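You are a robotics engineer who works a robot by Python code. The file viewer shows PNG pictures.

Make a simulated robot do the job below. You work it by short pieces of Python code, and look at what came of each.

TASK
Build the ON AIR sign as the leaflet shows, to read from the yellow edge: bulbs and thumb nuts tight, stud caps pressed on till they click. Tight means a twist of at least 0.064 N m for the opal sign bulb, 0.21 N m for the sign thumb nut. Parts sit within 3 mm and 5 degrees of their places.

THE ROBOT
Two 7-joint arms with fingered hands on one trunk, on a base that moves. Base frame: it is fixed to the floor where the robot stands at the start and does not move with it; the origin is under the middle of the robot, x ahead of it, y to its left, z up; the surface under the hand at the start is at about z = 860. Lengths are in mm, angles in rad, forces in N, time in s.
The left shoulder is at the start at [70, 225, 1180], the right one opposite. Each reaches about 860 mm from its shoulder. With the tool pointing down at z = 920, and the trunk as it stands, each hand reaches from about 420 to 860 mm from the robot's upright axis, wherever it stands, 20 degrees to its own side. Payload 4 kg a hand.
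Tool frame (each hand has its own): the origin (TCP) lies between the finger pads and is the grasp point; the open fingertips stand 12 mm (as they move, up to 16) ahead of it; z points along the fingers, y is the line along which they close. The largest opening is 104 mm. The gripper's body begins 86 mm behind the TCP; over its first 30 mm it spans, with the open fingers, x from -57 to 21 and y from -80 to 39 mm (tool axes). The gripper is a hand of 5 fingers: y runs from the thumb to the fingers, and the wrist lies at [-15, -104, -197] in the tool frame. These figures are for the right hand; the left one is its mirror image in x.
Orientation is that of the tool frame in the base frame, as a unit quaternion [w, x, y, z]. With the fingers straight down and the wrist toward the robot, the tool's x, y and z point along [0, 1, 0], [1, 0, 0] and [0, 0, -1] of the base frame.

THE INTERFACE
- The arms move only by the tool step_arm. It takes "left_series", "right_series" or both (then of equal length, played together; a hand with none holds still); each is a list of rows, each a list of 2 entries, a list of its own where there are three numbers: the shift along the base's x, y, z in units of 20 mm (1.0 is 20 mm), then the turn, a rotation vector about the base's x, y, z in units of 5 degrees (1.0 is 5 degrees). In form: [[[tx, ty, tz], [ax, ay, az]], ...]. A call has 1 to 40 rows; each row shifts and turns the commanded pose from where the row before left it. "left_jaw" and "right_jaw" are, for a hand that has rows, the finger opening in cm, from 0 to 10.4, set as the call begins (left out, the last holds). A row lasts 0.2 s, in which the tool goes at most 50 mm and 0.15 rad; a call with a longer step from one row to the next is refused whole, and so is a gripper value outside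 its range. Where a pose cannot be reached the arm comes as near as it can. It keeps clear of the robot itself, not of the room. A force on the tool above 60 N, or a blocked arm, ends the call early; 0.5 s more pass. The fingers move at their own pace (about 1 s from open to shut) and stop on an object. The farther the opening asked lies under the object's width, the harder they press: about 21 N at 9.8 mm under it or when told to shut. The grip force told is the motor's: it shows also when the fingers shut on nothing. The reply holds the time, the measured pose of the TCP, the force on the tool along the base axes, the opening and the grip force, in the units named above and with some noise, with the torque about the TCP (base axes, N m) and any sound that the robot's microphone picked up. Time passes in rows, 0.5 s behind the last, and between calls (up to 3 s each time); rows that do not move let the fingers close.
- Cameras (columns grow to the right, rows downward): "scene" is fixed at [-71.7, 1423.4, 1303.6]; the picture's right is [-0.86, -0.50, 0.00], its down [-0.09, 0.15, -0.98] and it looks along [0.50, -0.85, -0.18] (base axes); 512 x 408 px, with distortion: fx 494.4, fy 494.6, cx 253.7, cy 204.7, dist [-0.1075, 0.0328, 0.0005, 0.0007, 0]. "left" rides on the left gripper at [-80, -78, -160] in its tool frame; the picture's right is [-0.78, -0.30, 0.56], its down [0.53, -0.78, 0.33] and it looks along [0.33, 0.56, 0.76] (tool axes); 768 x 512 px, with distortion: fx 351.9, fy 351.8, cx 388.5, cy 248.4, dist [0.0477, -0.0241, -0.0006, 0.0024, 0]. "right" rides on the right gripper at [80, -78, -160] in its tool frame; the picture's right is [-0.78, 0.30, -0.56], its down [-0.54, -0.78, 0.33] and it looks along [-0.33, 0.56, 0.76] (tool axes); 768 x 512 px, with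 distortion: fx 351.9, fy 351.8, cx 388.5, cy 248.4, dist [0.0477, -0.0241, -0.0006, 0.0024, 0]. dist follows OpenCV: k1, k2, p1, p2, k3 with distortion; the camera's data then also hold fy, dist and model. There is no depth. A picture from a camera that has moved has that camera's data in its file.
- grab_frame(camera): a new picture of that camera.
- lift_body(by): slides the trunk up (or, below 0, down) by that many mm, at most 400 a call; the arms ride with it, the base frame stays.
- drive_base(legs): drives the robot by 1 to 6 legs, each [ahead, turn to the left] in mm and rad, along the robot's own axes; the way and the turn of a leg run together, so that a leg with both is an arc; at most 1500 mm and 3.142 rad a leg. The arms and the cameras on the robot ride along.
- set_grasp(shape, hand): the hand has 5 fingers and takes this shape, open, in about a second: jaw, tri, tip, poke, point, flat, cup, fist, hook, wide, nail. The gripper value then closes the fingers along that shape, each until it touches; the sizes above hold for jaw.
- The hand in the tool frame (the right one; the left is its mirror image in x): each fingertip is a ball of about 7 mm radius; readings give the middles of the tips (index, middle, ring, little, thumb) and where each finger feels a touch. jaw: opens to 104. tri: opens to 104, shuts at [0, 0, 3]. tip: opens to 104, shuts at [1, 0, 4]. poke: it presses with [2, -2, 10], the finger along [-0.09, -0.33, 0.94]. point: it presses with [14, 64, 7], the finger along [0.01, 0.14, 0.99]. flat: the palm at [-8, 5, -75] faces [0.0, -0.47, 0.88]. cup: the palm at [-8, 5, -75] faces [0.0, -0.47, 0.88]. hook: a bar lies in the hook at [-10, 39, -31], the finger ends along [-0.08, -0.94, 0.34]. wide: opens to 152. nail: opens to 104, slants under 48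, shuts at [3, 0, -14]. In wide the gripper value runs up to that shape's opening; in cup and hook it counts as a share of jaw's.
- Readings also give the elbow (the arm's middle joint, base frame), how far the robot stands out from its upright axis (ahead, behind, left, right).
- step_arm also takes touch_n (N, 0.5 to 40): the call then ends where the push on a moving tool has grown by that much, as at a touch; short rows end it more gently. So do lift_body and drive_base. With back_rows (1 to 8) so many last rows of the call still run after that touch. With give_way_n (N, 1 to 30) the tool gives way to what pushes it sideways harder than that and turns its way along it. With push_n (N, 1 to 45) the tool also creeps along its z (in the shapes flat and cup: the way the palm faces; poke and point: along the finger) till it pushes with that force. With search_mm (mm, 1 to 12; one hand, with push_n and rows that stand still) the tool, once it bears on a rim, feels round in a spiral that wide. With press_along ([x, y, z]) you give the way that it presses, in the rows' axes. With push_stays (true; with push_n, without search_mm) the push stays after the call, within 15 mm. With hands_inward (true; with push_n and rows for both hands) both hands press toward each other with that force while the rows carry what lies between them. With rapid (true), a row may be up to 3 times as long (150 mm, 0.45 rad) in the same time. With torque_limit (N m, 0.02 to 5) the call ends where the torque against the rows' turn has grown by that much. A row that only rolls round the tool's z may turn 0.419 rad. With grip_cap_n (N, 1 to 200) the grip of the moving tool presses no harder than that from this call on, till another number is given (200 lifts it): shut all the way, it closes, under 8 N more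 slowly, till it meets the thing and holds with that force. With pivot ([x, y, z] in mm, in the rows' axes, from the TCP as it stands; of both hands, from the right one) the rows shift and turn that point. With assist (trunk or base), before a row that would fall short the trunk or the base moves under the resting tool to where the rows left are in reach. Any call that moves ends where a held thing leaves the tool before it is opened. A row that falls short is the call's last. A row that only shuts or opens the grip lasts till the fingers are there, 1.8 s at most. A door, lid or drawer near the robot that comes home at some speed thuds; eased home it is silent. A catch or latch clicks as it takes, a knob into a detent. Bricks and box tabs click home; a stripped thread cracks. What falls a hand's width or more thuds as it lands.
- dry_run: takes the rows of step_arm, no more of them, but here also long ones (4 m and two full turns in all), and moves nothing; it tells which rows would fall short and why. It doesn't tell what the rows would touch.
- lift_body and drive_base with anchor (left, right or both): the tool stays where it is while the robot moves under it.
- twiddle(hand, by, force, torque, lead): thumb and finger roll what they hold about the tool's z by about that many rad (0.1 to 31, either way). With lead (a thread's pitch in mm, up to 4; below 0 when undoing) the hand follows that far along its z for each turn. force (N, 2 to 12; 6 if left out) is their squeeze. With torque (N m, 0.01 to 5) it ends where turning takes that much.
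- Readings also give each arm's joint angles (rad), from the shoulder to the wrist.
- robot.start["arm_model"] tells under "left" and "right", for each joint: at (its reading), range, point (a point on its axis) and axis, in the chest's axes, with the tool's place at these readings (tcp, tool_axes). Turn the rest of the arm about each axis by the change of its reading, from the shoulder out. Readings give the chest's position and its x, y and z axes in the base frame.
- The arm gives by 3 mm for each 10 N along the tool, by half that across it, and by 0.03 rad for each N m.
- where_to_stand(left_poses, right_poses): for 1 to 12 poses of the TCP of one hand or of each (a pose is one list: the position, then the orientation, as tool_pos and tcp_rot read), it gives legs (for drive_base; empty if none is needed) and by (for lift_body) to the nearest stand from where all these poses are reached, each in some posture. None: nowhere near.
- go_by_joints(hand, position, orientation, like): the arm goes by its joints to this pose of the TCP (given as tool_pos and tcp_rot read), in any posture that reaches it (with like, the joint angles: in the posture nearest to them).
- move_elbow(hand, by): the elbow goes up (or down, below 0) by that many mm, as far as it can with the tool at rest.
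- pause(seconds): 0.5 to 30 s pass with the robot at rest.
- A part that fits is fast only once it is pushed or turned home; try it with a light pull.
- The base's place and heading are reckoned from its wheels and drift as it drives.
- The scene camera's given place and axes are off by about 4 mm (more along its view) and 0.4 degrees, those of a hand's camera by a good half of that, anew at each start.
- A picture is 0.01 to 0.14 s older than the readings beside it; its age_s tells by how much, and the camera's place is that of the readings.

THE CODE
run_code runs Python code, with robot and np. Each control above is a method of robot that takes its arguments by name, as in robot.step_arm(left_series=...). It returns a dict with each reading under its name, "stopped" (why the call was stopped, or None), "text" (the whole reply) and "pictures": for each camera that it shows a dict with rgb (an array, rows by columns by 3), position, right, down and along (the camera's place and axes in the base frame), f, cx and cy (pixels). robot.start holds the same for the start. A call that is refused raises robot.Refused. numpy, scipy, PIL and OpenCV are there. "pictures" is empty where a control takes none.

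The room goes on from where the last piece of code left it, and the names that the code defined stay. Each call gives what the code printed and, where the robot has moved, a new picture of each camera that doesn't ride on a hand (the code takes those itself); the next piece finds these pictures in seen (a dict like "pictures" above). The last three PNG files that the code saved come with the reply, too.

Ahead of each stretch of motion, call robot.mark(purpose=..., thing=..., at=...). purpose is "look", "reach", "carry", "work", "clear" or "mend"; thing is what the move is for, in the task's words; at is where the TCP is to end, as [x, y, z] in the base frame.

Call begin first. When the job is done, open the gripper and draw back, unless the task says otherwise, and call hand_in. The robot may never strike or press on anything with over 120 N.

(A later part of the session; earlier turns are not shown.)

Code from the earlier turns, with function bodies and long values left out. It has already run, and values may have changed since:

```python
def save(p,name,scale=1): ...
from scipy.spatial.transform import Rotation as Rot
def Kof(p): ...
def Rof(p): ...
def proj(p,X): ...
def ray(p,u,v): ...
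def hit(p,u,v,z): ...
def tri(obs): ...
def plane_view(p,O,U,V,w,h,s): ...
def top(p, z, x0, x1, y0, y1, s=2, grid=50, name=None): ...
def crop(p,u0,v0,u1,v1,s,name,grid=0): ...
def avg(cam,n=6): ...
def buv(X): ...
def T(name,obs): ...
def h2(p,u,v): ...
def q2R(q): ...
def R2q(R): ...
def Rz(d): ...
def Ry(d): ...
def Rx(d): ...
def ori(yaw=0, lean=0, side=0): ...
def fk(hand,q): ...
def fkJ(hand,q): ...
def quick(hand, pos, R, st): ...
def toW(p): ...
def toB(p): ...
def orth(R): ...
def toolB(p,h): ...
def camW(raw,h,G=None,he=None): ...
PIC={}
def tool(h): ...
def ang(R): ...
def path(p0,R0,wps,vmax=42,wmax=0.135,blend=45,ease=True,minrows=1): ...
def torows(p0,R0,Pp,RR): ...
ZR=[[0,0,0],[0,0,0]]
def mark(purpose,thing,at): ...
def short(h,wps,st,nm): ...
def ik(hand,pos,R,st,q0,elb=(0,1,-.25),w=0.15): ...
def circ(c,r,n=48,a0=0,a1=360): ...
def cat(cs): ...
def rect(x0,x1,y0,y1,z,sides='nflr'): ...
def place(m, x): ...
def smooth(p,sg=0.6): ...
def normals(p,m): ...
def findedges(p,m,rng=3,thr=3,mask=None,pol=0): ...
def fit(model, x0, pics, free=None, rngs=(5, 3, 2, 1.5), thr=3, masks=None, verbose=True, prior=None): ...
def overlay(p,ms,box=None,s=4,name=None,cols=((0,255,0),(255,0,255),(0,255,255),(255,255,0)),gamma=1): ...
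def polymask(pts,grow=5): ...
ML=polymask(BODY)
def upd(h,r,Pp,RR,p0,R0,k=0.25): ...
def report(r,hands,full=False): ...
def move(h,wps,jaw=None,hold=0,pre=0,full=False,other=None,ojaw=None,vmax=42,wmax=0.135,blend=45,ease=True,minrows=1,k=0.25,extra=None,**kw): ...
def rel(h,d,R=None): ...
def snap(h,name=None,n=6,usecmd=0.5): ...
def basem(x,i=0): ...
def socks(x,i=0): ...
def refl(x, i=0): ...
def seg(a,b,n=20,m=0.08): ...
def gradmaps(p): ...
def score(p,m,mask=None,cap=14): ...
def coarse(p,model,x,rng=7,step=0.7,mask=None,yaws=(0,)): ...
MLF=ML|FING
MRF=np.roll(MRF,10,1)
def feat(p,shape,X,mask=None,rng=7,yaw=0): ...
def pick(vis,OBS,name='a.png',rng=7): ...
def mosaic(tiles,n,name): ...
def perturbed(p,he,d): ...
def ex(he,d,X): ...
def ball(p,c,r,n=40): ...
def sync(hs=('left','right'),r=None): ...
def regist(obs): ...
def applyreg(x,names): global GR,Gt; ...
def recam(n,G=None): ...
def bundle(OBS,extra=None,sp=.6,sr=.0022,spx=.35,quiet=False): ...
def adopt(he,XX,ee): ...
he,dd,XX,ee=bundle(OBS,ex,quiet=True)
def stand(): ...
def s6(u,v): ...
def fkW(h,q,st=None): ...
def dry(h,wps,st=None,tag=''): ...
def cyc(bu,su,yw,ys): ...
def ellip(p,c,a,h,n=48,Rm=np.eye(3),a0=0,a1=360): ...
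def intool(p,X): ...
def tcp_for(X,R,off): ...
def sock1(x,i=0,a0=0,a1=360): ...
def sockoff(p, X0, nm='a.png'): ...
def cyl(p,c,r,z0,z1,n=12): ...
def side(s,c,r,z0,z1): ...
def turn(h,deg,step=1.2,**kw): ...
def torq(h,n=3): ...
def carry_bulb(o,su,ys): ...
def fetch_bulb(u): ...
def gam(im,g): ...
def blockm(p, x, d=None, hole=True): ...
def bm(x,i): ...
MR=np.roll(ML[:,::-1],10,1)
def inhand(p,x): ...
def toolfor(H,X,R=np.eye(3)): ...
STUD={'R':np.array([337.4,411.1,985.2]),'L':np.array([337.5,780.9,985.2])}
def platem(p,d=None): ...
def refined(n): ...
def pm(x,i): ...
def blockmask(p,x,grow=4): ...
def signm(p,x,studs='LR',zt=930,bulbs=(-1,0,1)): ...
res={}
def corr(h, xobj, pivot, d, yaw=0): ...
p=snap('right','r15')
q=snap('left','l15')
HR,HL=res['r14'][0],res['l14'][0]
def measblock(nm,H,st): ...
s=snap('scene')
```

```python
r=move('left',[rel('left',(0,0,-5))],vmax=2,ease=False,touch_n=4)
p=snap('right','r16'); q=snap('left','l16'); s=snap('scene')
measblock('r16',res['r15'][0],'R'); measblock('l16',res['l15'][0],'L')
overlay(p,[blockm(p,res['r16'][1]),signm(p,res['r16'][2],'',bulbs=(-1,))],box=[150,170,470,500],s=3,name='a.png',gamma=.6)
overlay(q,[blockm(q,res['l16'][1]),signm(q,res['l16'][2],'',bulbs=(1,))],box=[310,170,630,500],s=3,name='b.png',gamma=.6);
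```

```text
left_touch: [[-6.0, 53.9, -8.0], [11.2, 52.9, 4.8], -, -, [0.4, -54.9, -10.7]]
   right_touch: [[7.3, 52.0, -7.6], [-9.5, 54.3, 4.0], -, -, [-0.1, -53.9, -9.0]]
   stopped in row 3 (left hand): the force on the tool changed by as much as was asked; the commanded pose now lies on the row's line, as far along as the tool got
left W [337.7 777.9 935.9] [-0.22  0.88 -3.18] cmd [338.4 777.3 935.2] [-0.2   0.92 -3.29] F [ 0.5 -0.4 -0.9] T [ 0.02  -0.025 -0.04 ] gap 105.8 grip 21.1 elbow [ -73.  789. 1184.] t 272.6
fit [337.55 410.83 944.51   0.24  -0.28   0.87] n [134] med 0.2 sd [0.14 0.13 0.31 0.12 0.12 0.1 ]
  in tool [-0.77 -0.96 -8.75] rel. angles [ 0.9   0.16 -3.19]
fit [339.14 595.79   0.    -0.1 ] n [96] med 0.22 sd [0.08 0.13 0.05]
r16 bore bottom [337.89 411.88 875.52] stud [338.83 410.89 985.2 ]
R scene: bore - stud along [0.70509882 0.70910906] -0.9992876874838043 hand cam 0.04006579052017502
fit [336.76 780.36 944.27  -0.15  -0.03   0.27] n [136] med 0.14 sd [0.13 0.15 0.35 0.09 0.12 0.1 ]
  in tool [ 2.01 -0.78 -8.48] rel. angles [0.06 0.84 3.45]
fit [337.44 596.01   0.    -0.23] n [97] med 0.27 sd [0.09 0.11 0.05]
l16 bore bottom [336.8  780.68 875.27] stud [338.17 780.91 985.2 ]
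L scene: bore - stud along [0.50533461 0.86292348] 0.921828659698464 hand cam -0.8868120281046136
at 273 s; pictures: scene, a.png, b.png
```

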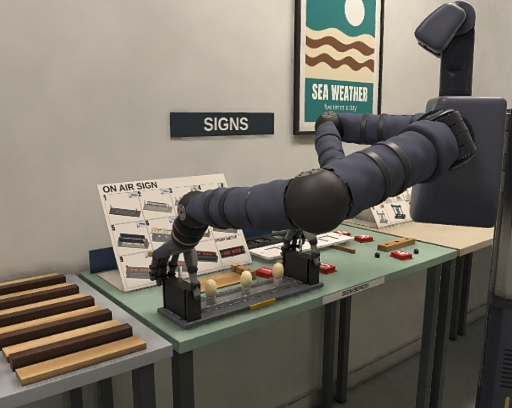

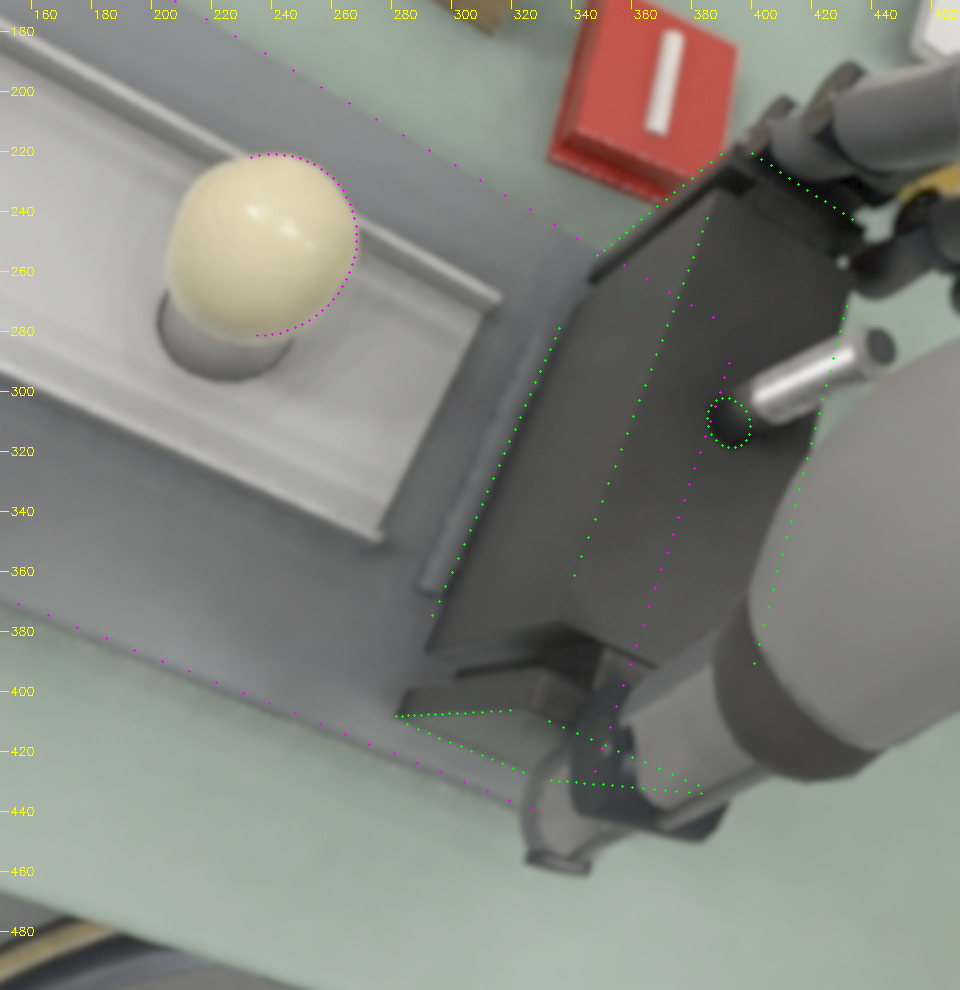

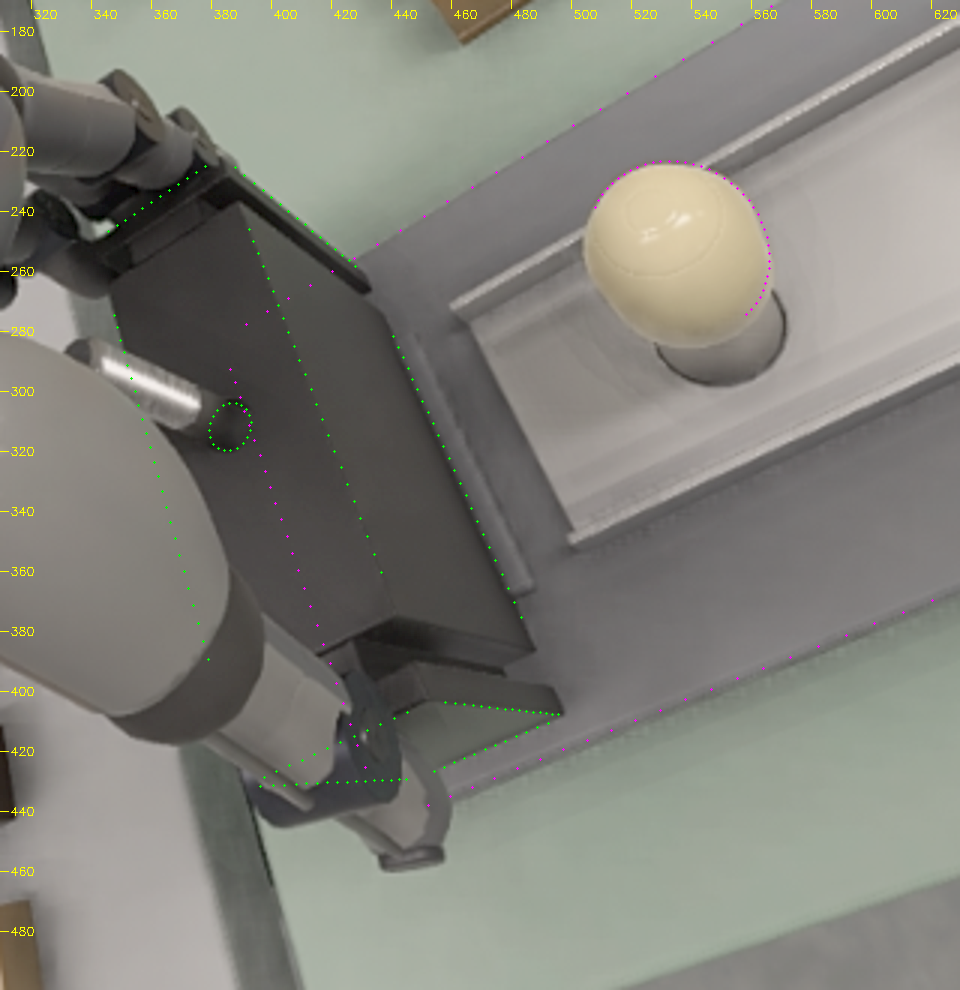

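```python
def gp(n): return refined(n) if n in dd else PIC[n]
def T3(nm,obs):
    X,e=tri([(gp(n),u,v) for n,u,v in obs]); print(nm,np.round(X,1),e); return X
T3('signs LR',[('r0',495.8,47.3),('r1',682,291.5)])
T3('leaf TR',[('l0',482.2,51.8),('r1',410.5,144.5),('l1',100.5,47.7)])
T3('leaf BR',[('l0',551.5,265),('r1',247.5,266),('l2',213,205.5),('r14',375.5,201)])
a=crop(PIC['l2'],115,90,225,180,12,'a.png',10); b=crop(PIC['l1'],205,130,295,200,14,'b.png',10); crop(PIC['r2'],385,0,485,85,12,'c.png',10);
```

```text
signs LR [ 822.9   75.1 1244. ] [array([ 3. , -3.1]), array([-3.6,  1.5])]
leaf TR [ 713.7  392.2 1123.1] [array([-0.2, -0.5]), array([-0.8,  0.1]), array([-0. , -0.5])]
leaf BR [564.4 394.7 861.8] [array([ 5.4, -2.3]), array([-1.8, -1.5]), array([-1.7,  0.7]), array([-2. , -0.5])]
at 273 s; pictures: a.png, b.png, c.png
```

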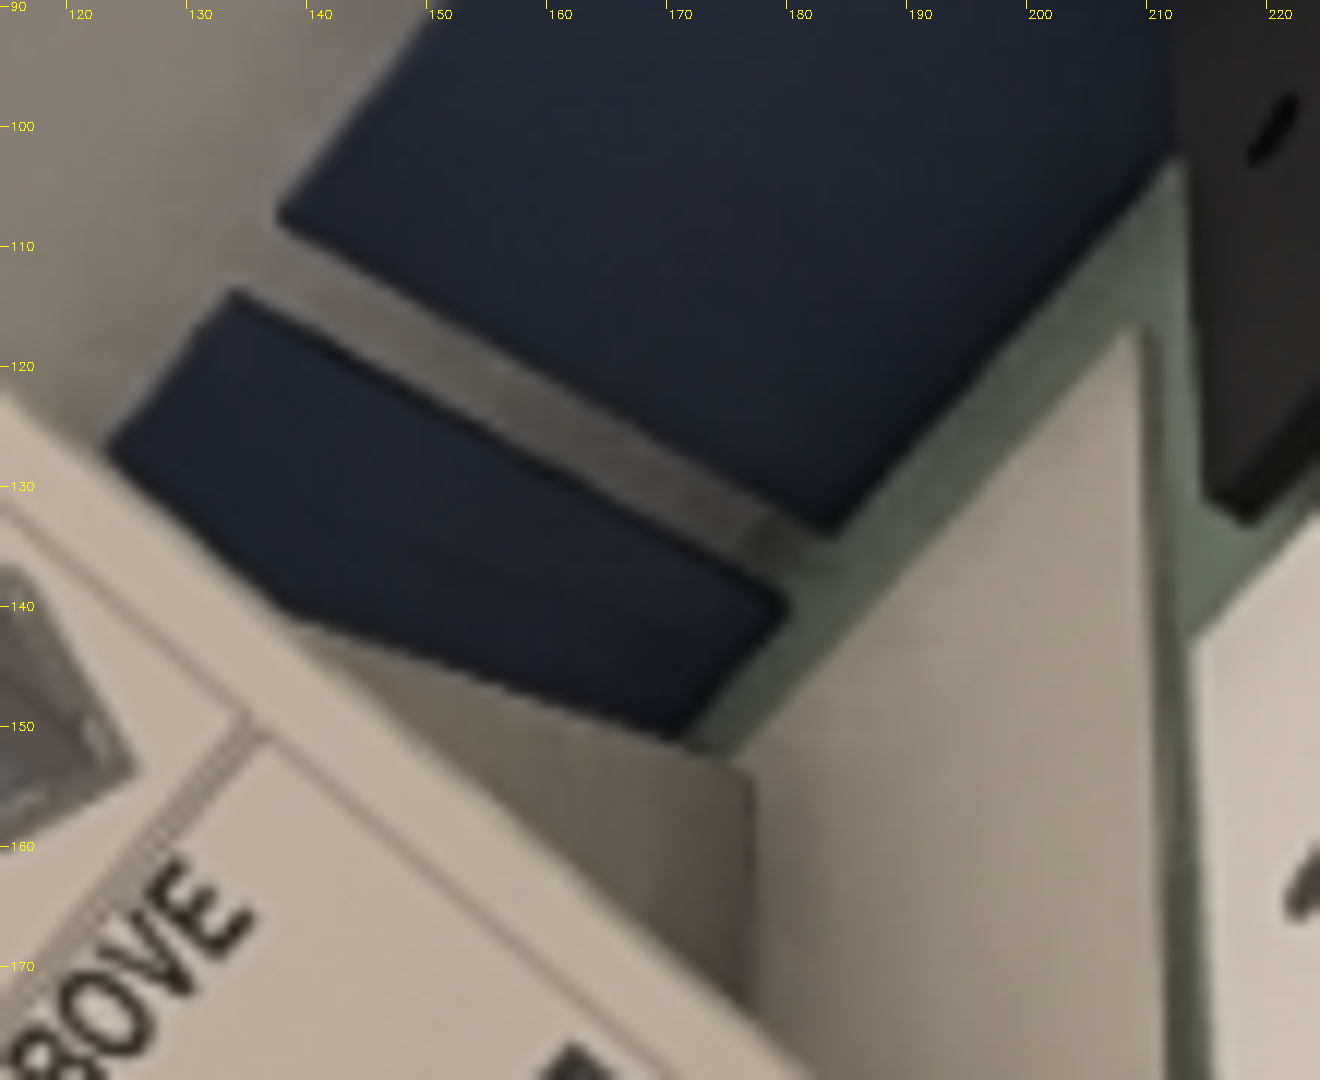

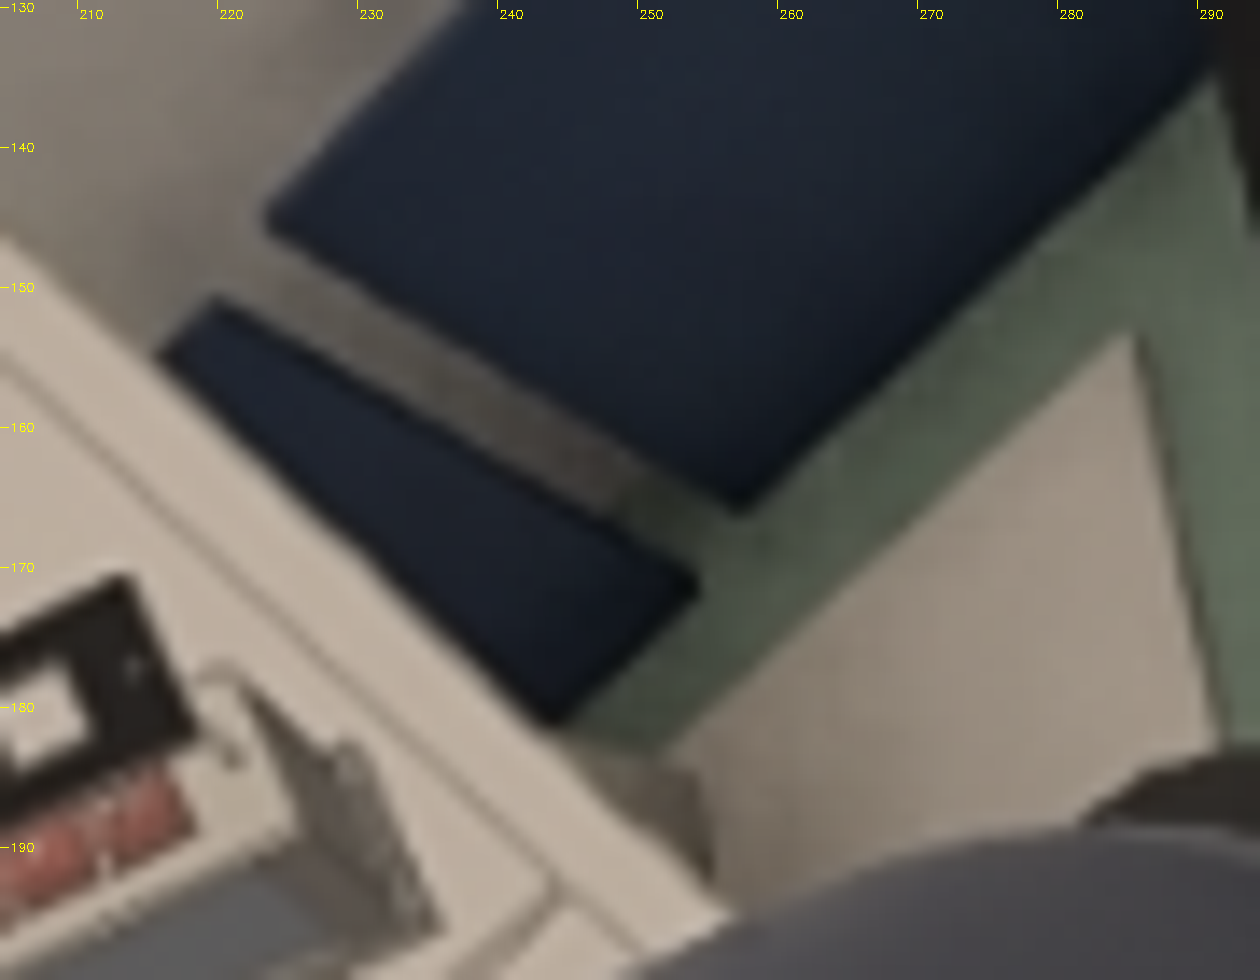

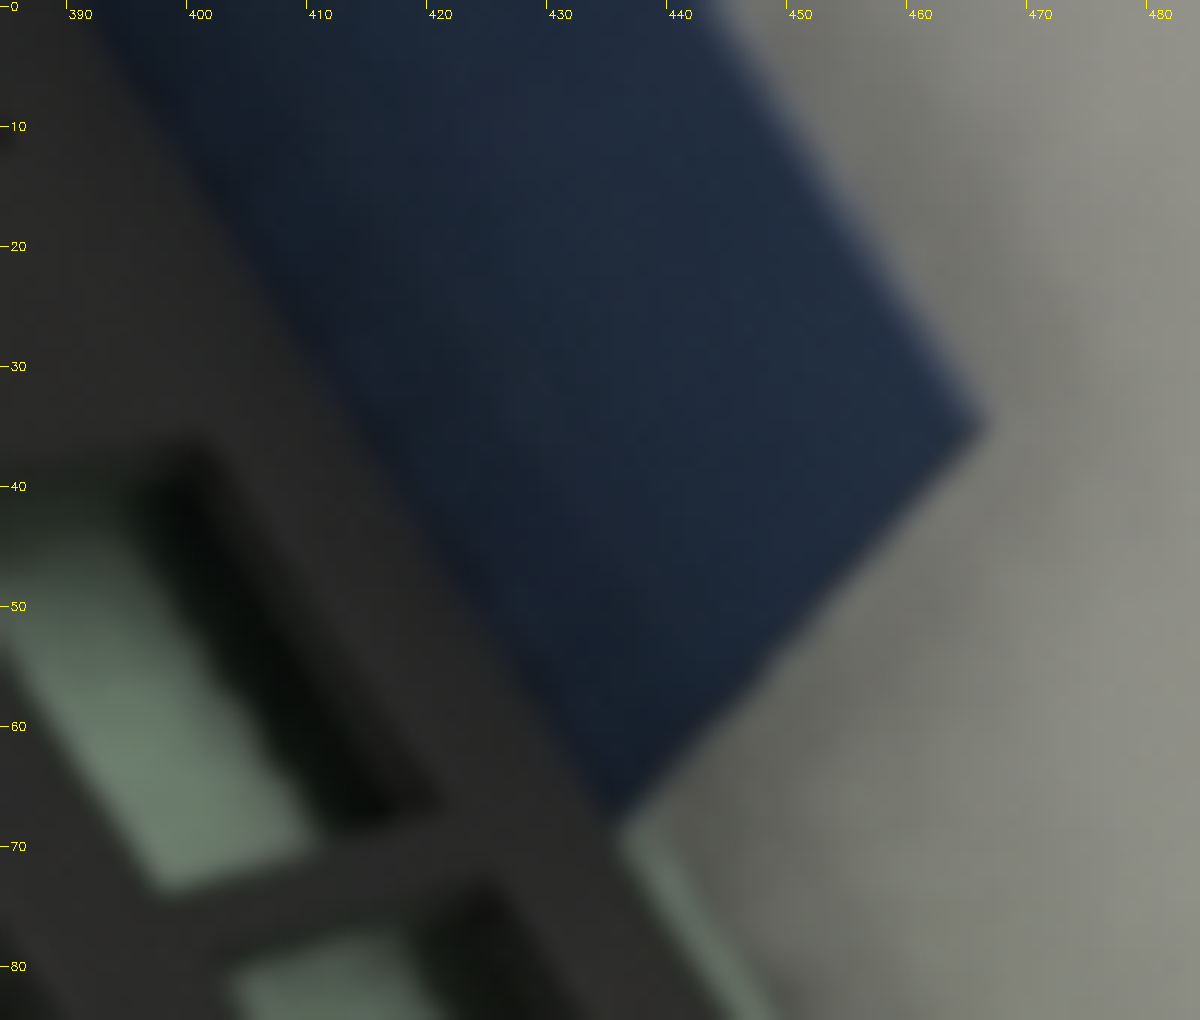

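```python
T3('panelL top right',[('l2',133.8,113.3),('l1',219.8,150.6)])
T3('panelL bot right',[('l2',180.2,140),('l1',254.6,171.6),('r0',164.3,23.8)])
T3('strut foot',[('l2',177.5,153.5),('l1',254.3,184.6),('r0',140.5,25)])
T3('foot corner',[('l2',209.2,116.2),('l1',285.3,152.9),('l0',536,154),('r0',182.5,68)])
print('strut edge',[np.round(PIC['l2']['position']+ray(gp('l2'),*uv)*(478-PIC['l2']['position'][1])/ray(gp('l2'),*uv)[1],1) for uv in [(177.5,153.5),(139,140.7)]])
PN=dict(hl=174.7,ht=2.,H=69.)
def panelm(p,x,d=None,parts='tblr'):
    # origin: middle of the top edge; y along the length; outline as seen
    d=d or PN; hl,ht,H=d['hl'],d['ht'],d['H']
    R=Rz(x[3])@(Ry(x[4])@Rx(x[5]) if len(x)>5 else np.eye(3)); c=R.T@(p['position']-np.array(x[:3])); s=np.sign(c[0]); cs=[]
    if 't' in parts: cs.append(seg((-s*ht if c[2]>0 else s*ht,-hl,0),(-s*ht if c[2]>0 else s*ht,hl,0),60,.01))
    if 'b' in parts: cs.append(seg((s*ht,-hl,-H),(s*ht,hl,-H),60,.01))
    for k,e in (('l',1),('r',-1)):
        if k in parts: xx=-s*ht if c[1]*e>hl else s*ht; cs.append(seg((xx,e*hl,0),(xx,e*hl,-H),24))
    return place(cat(cs),x)
nm=['r0','l0','l1','l2','r2','r14'];pics=[gp(n) for n in nm]; prt=['tblr','tb','tlr','tl','tr','tr']
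def pm(x,i): return panelm(pics[i],[x[0],x[1],860+x[4],x[2]],dict(PN,hl=x[3],H=x[4]),prt[i])
x=fit(pm,[789,291,0,175,69],pics,masks=[MRF,MLF|polymask([(0,0),(520,0),(520,300),(0,300)]),MLF,MLF,MRF,MRF],rngs=(4,2,1.5),thr=2)
PN.update(hl=x[3],H=x[4]); XP=np.array([x[0],x[1],860+x[4],x[2]])
for nme,p,uv in [('r10 bench back edge',PIC['r10'],[(2,133.5),(200,192),(345,236)]),('r10 wall shade line',PIC['r10'],[(2,113),(200,173)])]:
    print(nme,[np.round(hit(p,*w,860),1) for w in uv])
# wall from the lower edge of the SIGNS plate: horizontal line seen from two places
r0_,r1_,s0_=gp('r0'),gp('r1'),PIC['s0']
crop(r0_,450,0,560,70,10,'a.png',10); crop(r1_,660,250,768,310,10,'b.png',10); overlay(pics[1],[pm(x,1)],box=[490,0,768,160],s=5,name='c.png');
```

```text
panelL top right [784.6 472.7 927.6] [array([-0.1,  0.3]), array([ 0.1, -0.3])]
panelL bot right [782.8 472.7 858.8] [array([0.1, 0.3]), array([ 0. , -0.4]), array([-0.2, -0.2])]
strut foot [743.3 472.3 863.4] [array([-0.4,  0.2]), array([ 0.3, -0.1]), array([0.1, 0. ])]
foot corner [754.7 391.7 861.2] [array([-0.2,  0.4]), array([-0.1,  0. ]), array([0.4, 0.2]), array([ 0.6, -0.1])]
strut edge [array([752.4, 478. , 859.5]), array([735.6, 478. , 914. ])]
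fit [789.41 288.88   0.04 173.86  67.1 ] n [159, 96, 91, 59, 32, 65] med 0.2 sd [0.12 0.13 0.06 0.14 0.09]
r10 bench back edge [array([813.6,   6.5, 860. ]), array([ 815.3, -101.2,  860. ]), array([ 815.9, -224. ,  860. ])]
r10 wall shade line [array([827.1,  11.3, 860. ]), array([831.2, -97.6, 860. ])]
at 273 s; pictures: a.png, b.png, c.png
```

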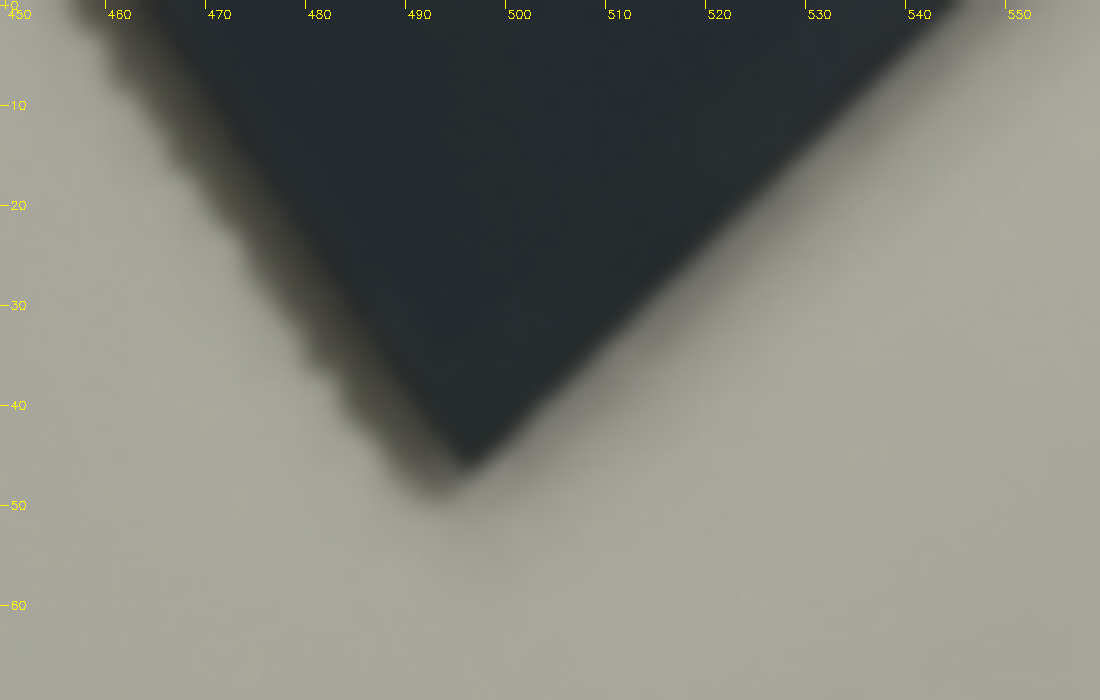

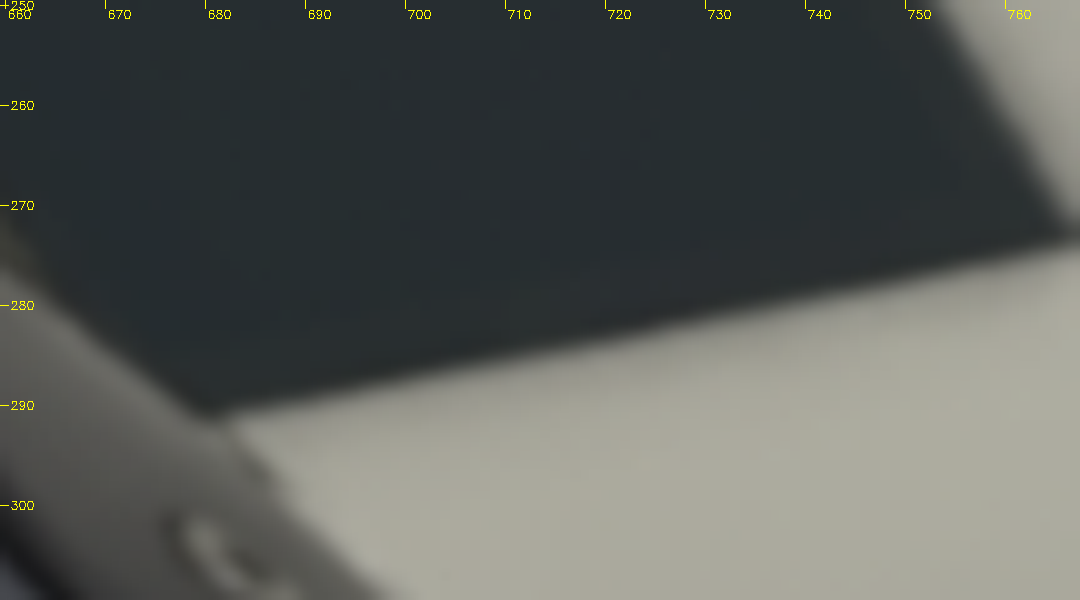

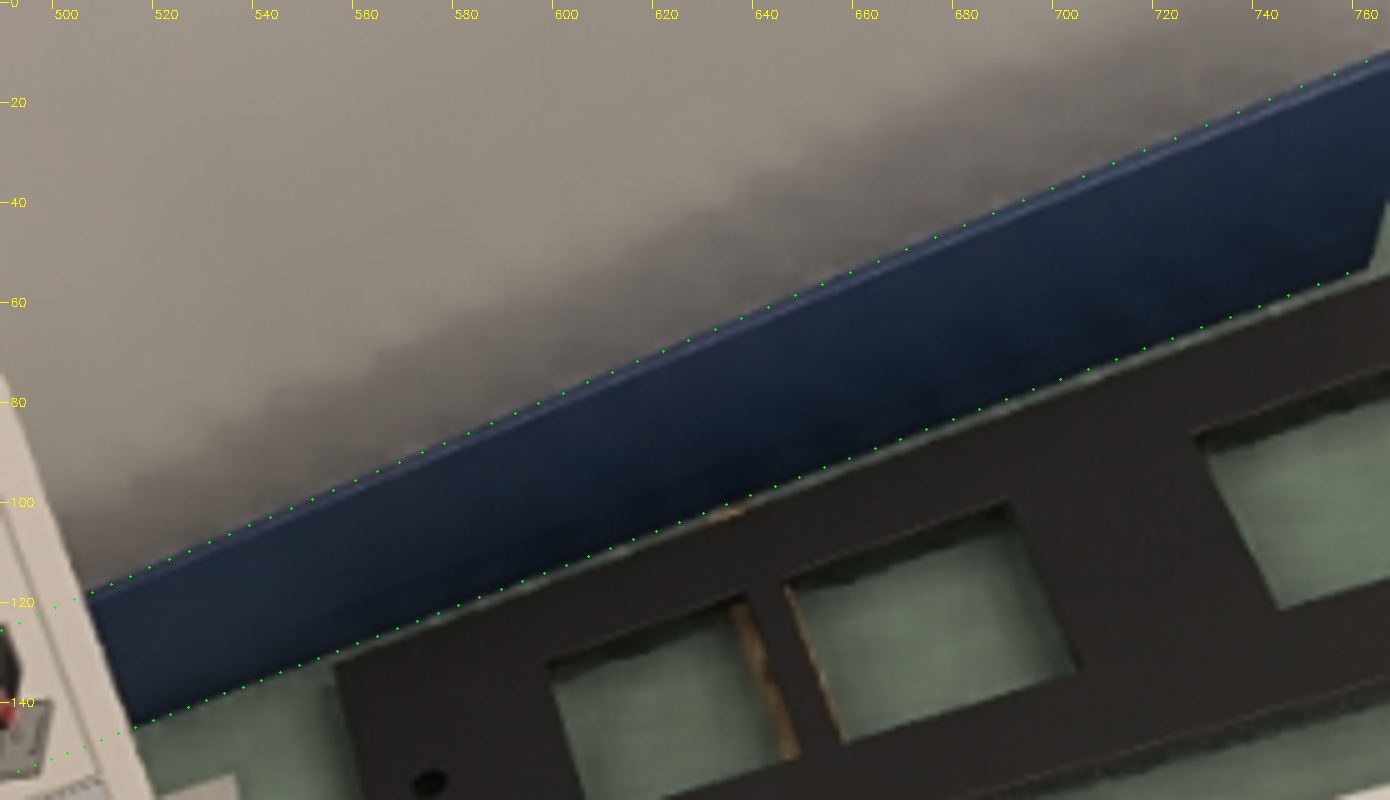

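```python
wl=[rel('left',(0,0,75)),((335,865,1050),ori(-35))]
wr=[rel('right',(0,0,75)),((420,370,1040),ori(0,2)),((700,289,1010),ori(0,10))]
ok=dry('left',wl)&dry('right',wr+[((780,289,970),ori(0,10)),((786,289,916),ori(0,10)),((783,280,945),ori(0,10)),((775,185,985),ori(0,10)),((600,190,1030),ori(0,10)),((450,400,1030),ori(0)),((381,596,1030),ori(0)),((381,596,930),ori(0))])
if ok:
    mark('clear','end block',(700,289,1010))
    r=move('right',wr,jaw=126,other=wl,ojaw=126,pre=0,blend=25,vmax=30) if False else None
    r=robot.step_arm(left_series=[ZR],right_series=[ZR],left_jaw=12.6,right_jaw=12.6)
    r=move('right',wr,other=wl,blend=25)
    r=robot.set_grasp(shape='jaw',hand='right'); report(r,['left','right'])
    q=snap('left','l17'); save(q,'a.png',2); p=snap('right','r17'); save(p,'b.png',2)
```

```text
left every row is in reach
 right every row is in reach
right W [ 701.4  289.6 1007.5] [-0.13  9.91  0.06] cmd [ 700.3  289.1 1009.5] [-0.03  9.98  0.01] F [ 0.3  0.5 -0.5] T [ 0.016 -0.015 -0.02 ] gap 125.7 grip 0.0 elbow [ 451.   13. 1311.] t 278.1
left W [ 336.   864.6 1049.2] [-34.73   0.32  -0.35] cmd [ 335.1  864.8 1049.7] [-34.93   0.08  -0.09] F [-0.2  0.6 -0.9] T [ 0.002  0.022 -0.02 ] gap 125.7 grip 0.1 elbow [ -13.  790. 1210.] t 278.1
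left W [ 336.2  864.5 1049. ] [-34.74   0.32  -0.35] cmd [ 335.1  864.8 1049.7] [-34.93   0.08  -0.09] F [-0.7  0.2  0.3] T [-0.009 -0.004 -0.03 ] gap 125.7 grip 0.1 elbow [ -13.  790. 1210.] t 279.1
right W [ 701.4  289.7 1007.4] [-0.13  9.9   0.06] cmd [ 700.3  289.1 1009.5] [-0.03  9.98  0.01] F [ 0.1 -0.4 -0.5] T [ 0.029 -0.021  0.01 ] gap 101.1 grip 0.1 elbow [ 451.   13. 1311.] t 279.1
at 279 s; pictures: scene, a.png, b.png
```

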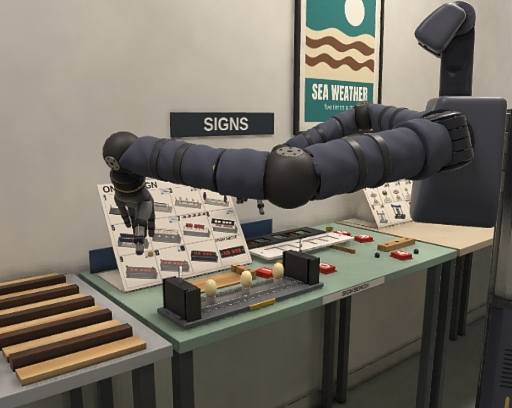

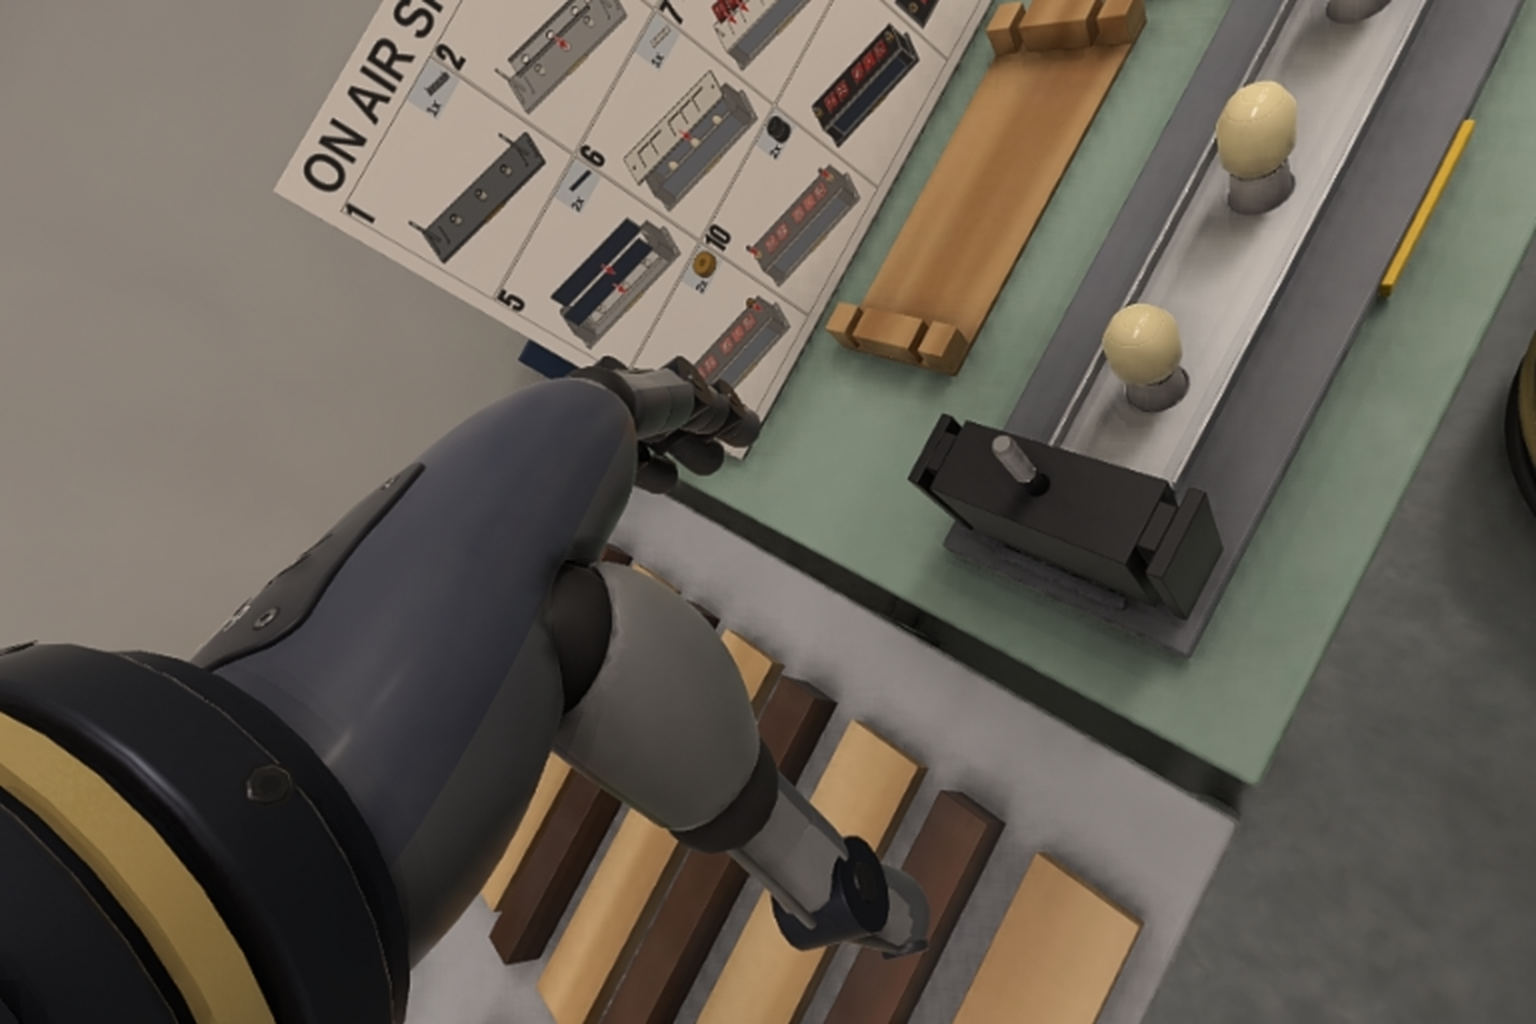

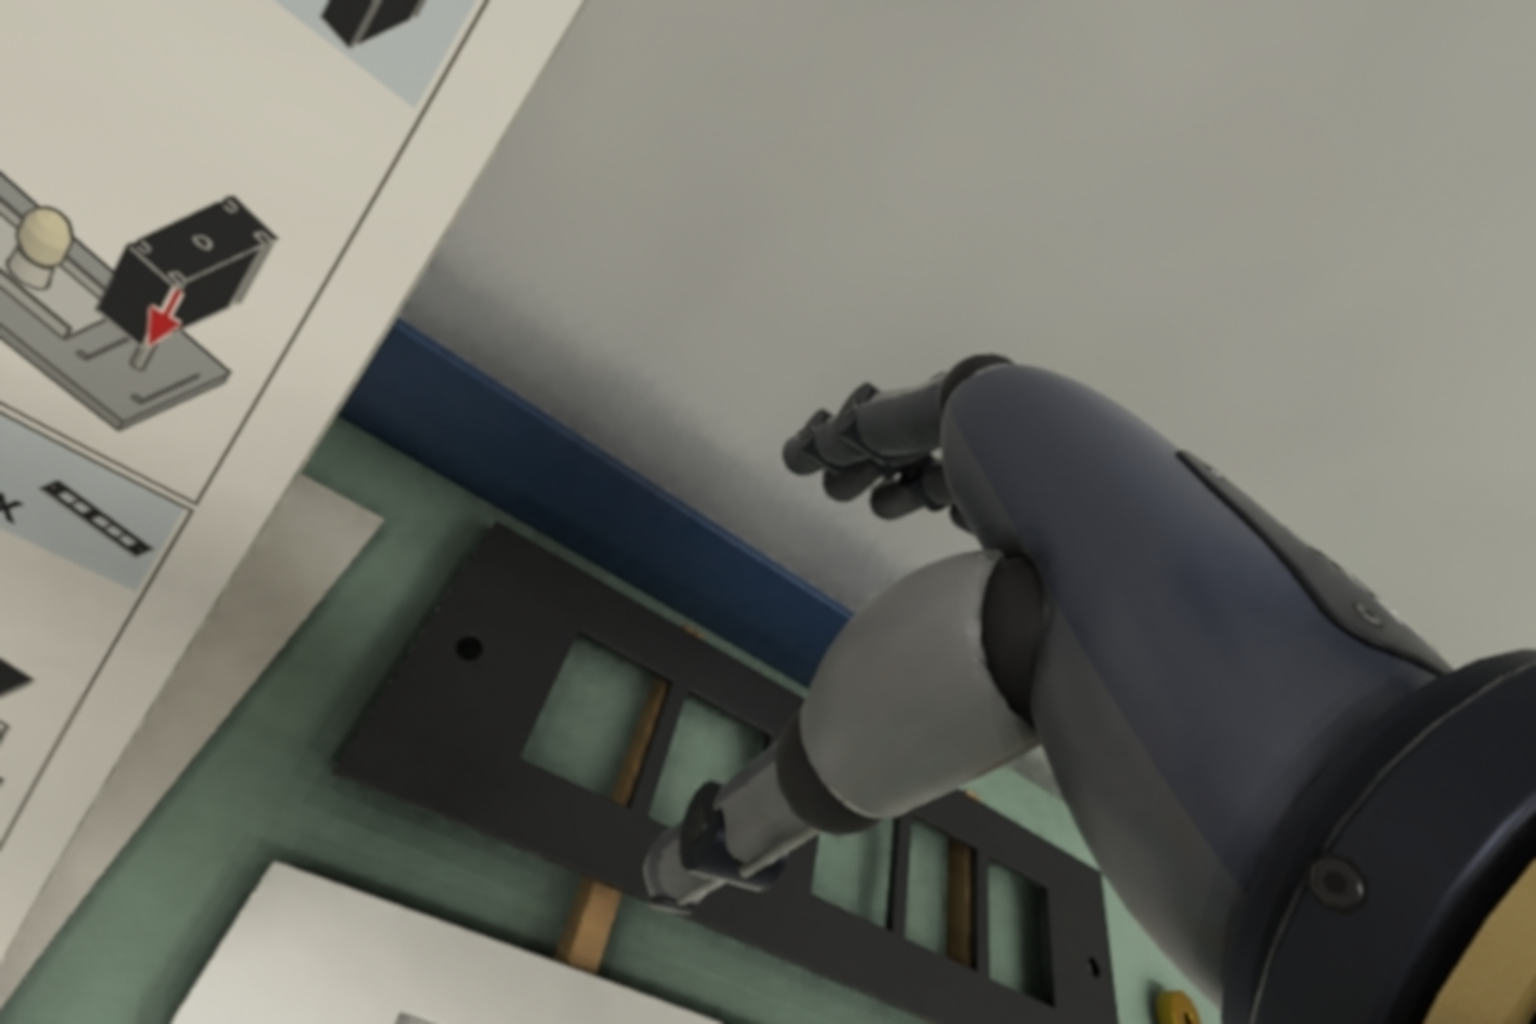

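```python
p=PIC['r17']; mleaf=polymask([(0,0),(293,0),(152,237),(0,470)])
x=fit(lambda x,i:panelm(p,x,parts='tb'),XP,[p],free=[0,2,3],masks=[MRF|mleaf|polymask([(400,270),(530,270),(520,400),(380,420)])],rngs=(4,2,1.5),thr=2)
mark('reach','side panel',(786,283,917))
r=move('right',[((735,286,995),ori(0,10)),((780,283,965),ori(0,10)),((785,283,948),ori(0,10))],jaw=26,vmax=22,blend=15,hold=1); print(r['right_fingertips'])
p=snap('right','r18'); 
x=fit(lambda x,i:panelm(p,x,parts='tb'),x,[p],free=[0,2,3],masks=[MRF|polymask([(340,350),(530,270),(520,400),(380,420)])],rngs=(4,2,1.5),thr=2); print(intool(p,x[:3]))
overlay(p,[panelm(p,x)],box=[0,0,768,512],s=2,name='a.png',gamma=.7);
```

```text
fit [786.7  288.88 930.92  -0.01] n [69] med 0.04 sd [0.47 0.63 0.07]
   right_touch: [-, [-11.3, 54.6, -30.5], -, -, -]
right W [783.  282.4 949.7] [-0.15 10.43  0.08] cmd [784.6 282.8 948.4] [-0.04 10.11  0.02] F [-5.  -1.2  1. ] T [-0.06  -0.268 -0.08 ] gap 25.8 grip 0.1 elbow [ 459.   59. 1260.] t 281.1
[[6.0, 20.0, 3.5], [-10.5, 17.4, 3.9], [-26.4, 20.3, -0.7], [-42.7, 23.2, -12.3], [0.3, -21.2, 3.9]]
numpy/_core/fromnumeric.py:3860: RuntimeWarning: Mean of empty slice.
  return _methods._mean(a, axis=axis, dtype=dtype,
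numpy/_core/_methods.py:144: RuntimeWarning: invalid value encountered in scalar divide
  ret = ret.dtype.type(ret / rcount)
fit [1774.81  288.88 1482.86 -452.26] n [0] med nan sd [0. 0. 0.]
[   9.92097515 1071.95495586 -344.76077384]
at 281 s; pictures: scene, a.png
```

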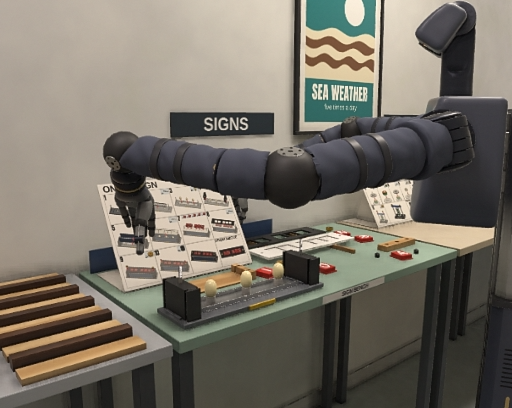

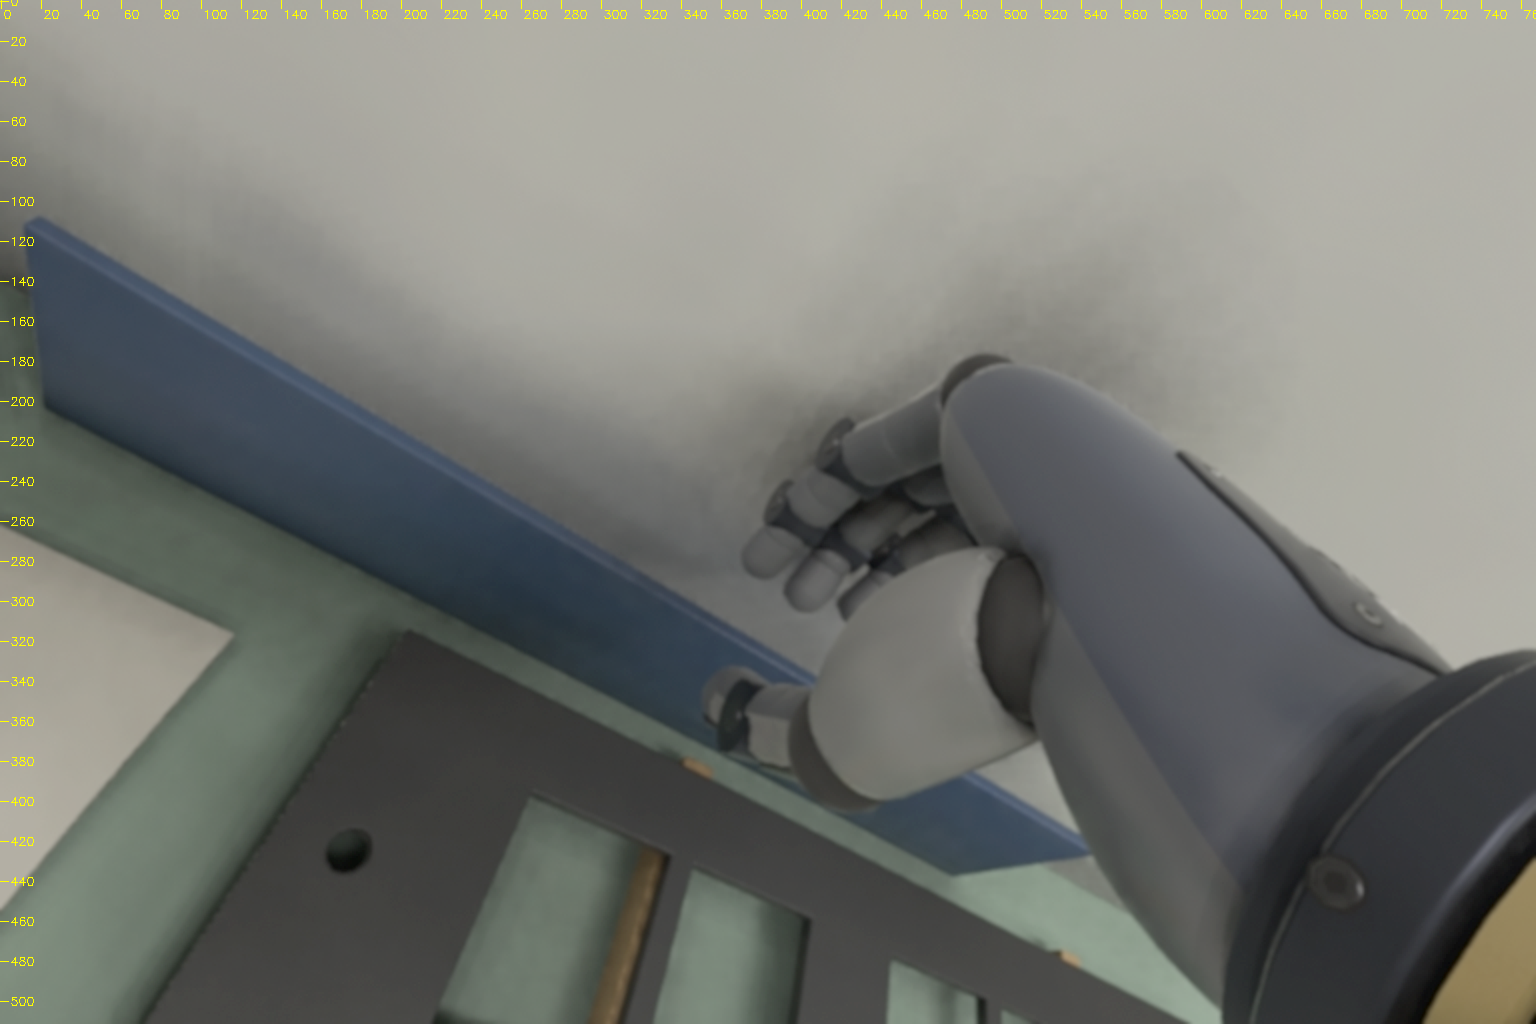

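```python
mark('reach','side panel',(781.5,283,915))
r=move('right',[((780,283,946),ori(0,18))],hold=1); print(r['right_fingertips'])
p=snap('right','r19')
mjaw=MR|polymask([(365,270),(470,175),(530,270),(520,400),(420,410),(348,380),(345,335),(400,335),(400,310)],3)
def fitpanel(p,x0,free,mask,parts='tblr',rngs=(4,2,1.5),w=.05):
    x0=np.array(x0,float); return fit(lambda x,i:panelm(p,x,parts=parts),x0,[p],free=free,masks=[mask],rngs=rngs,thr=2,prior=lambda x:(x-x0)*w)
x=fitpanel(p,[789,289,928,0],[0,1,2,3],mjaw,rngs=(8,4,2,1.5)); print(intool(p,x[:3]))
overlay(p,[panelm(p,x)],box=[0,60,600,512],s=2.5,name='a.png',gamma=.7);
```

```text
right W [780.  284.5 947.4] [-0.06 18.04  0.2 ] cmd [780.  283.1 946.2] [-0.01 18.01  0.05] F [-0.6  0.5 -0.5] T [-0.039  0.018 -0.01 ] gap 27.3 grip 0.3 elbow [ 461.   56. 1260.] t 281.9
[[6.0, 20.0, 3.5], [-11.3, 20.8, 3.9], [-26.4, 20.3, -0.7], [-42.7, 23.2, -12.3], [0.3, -21.2, 3.9]]
fit [792.4  284.73 923.84   0.02] n [93] med 0.05 sd [0.24 0.48 0.34 0.03]
[ 0.1992622   4.54402488 26.24333309]
at 282 s; pictures: scene, a.png
```

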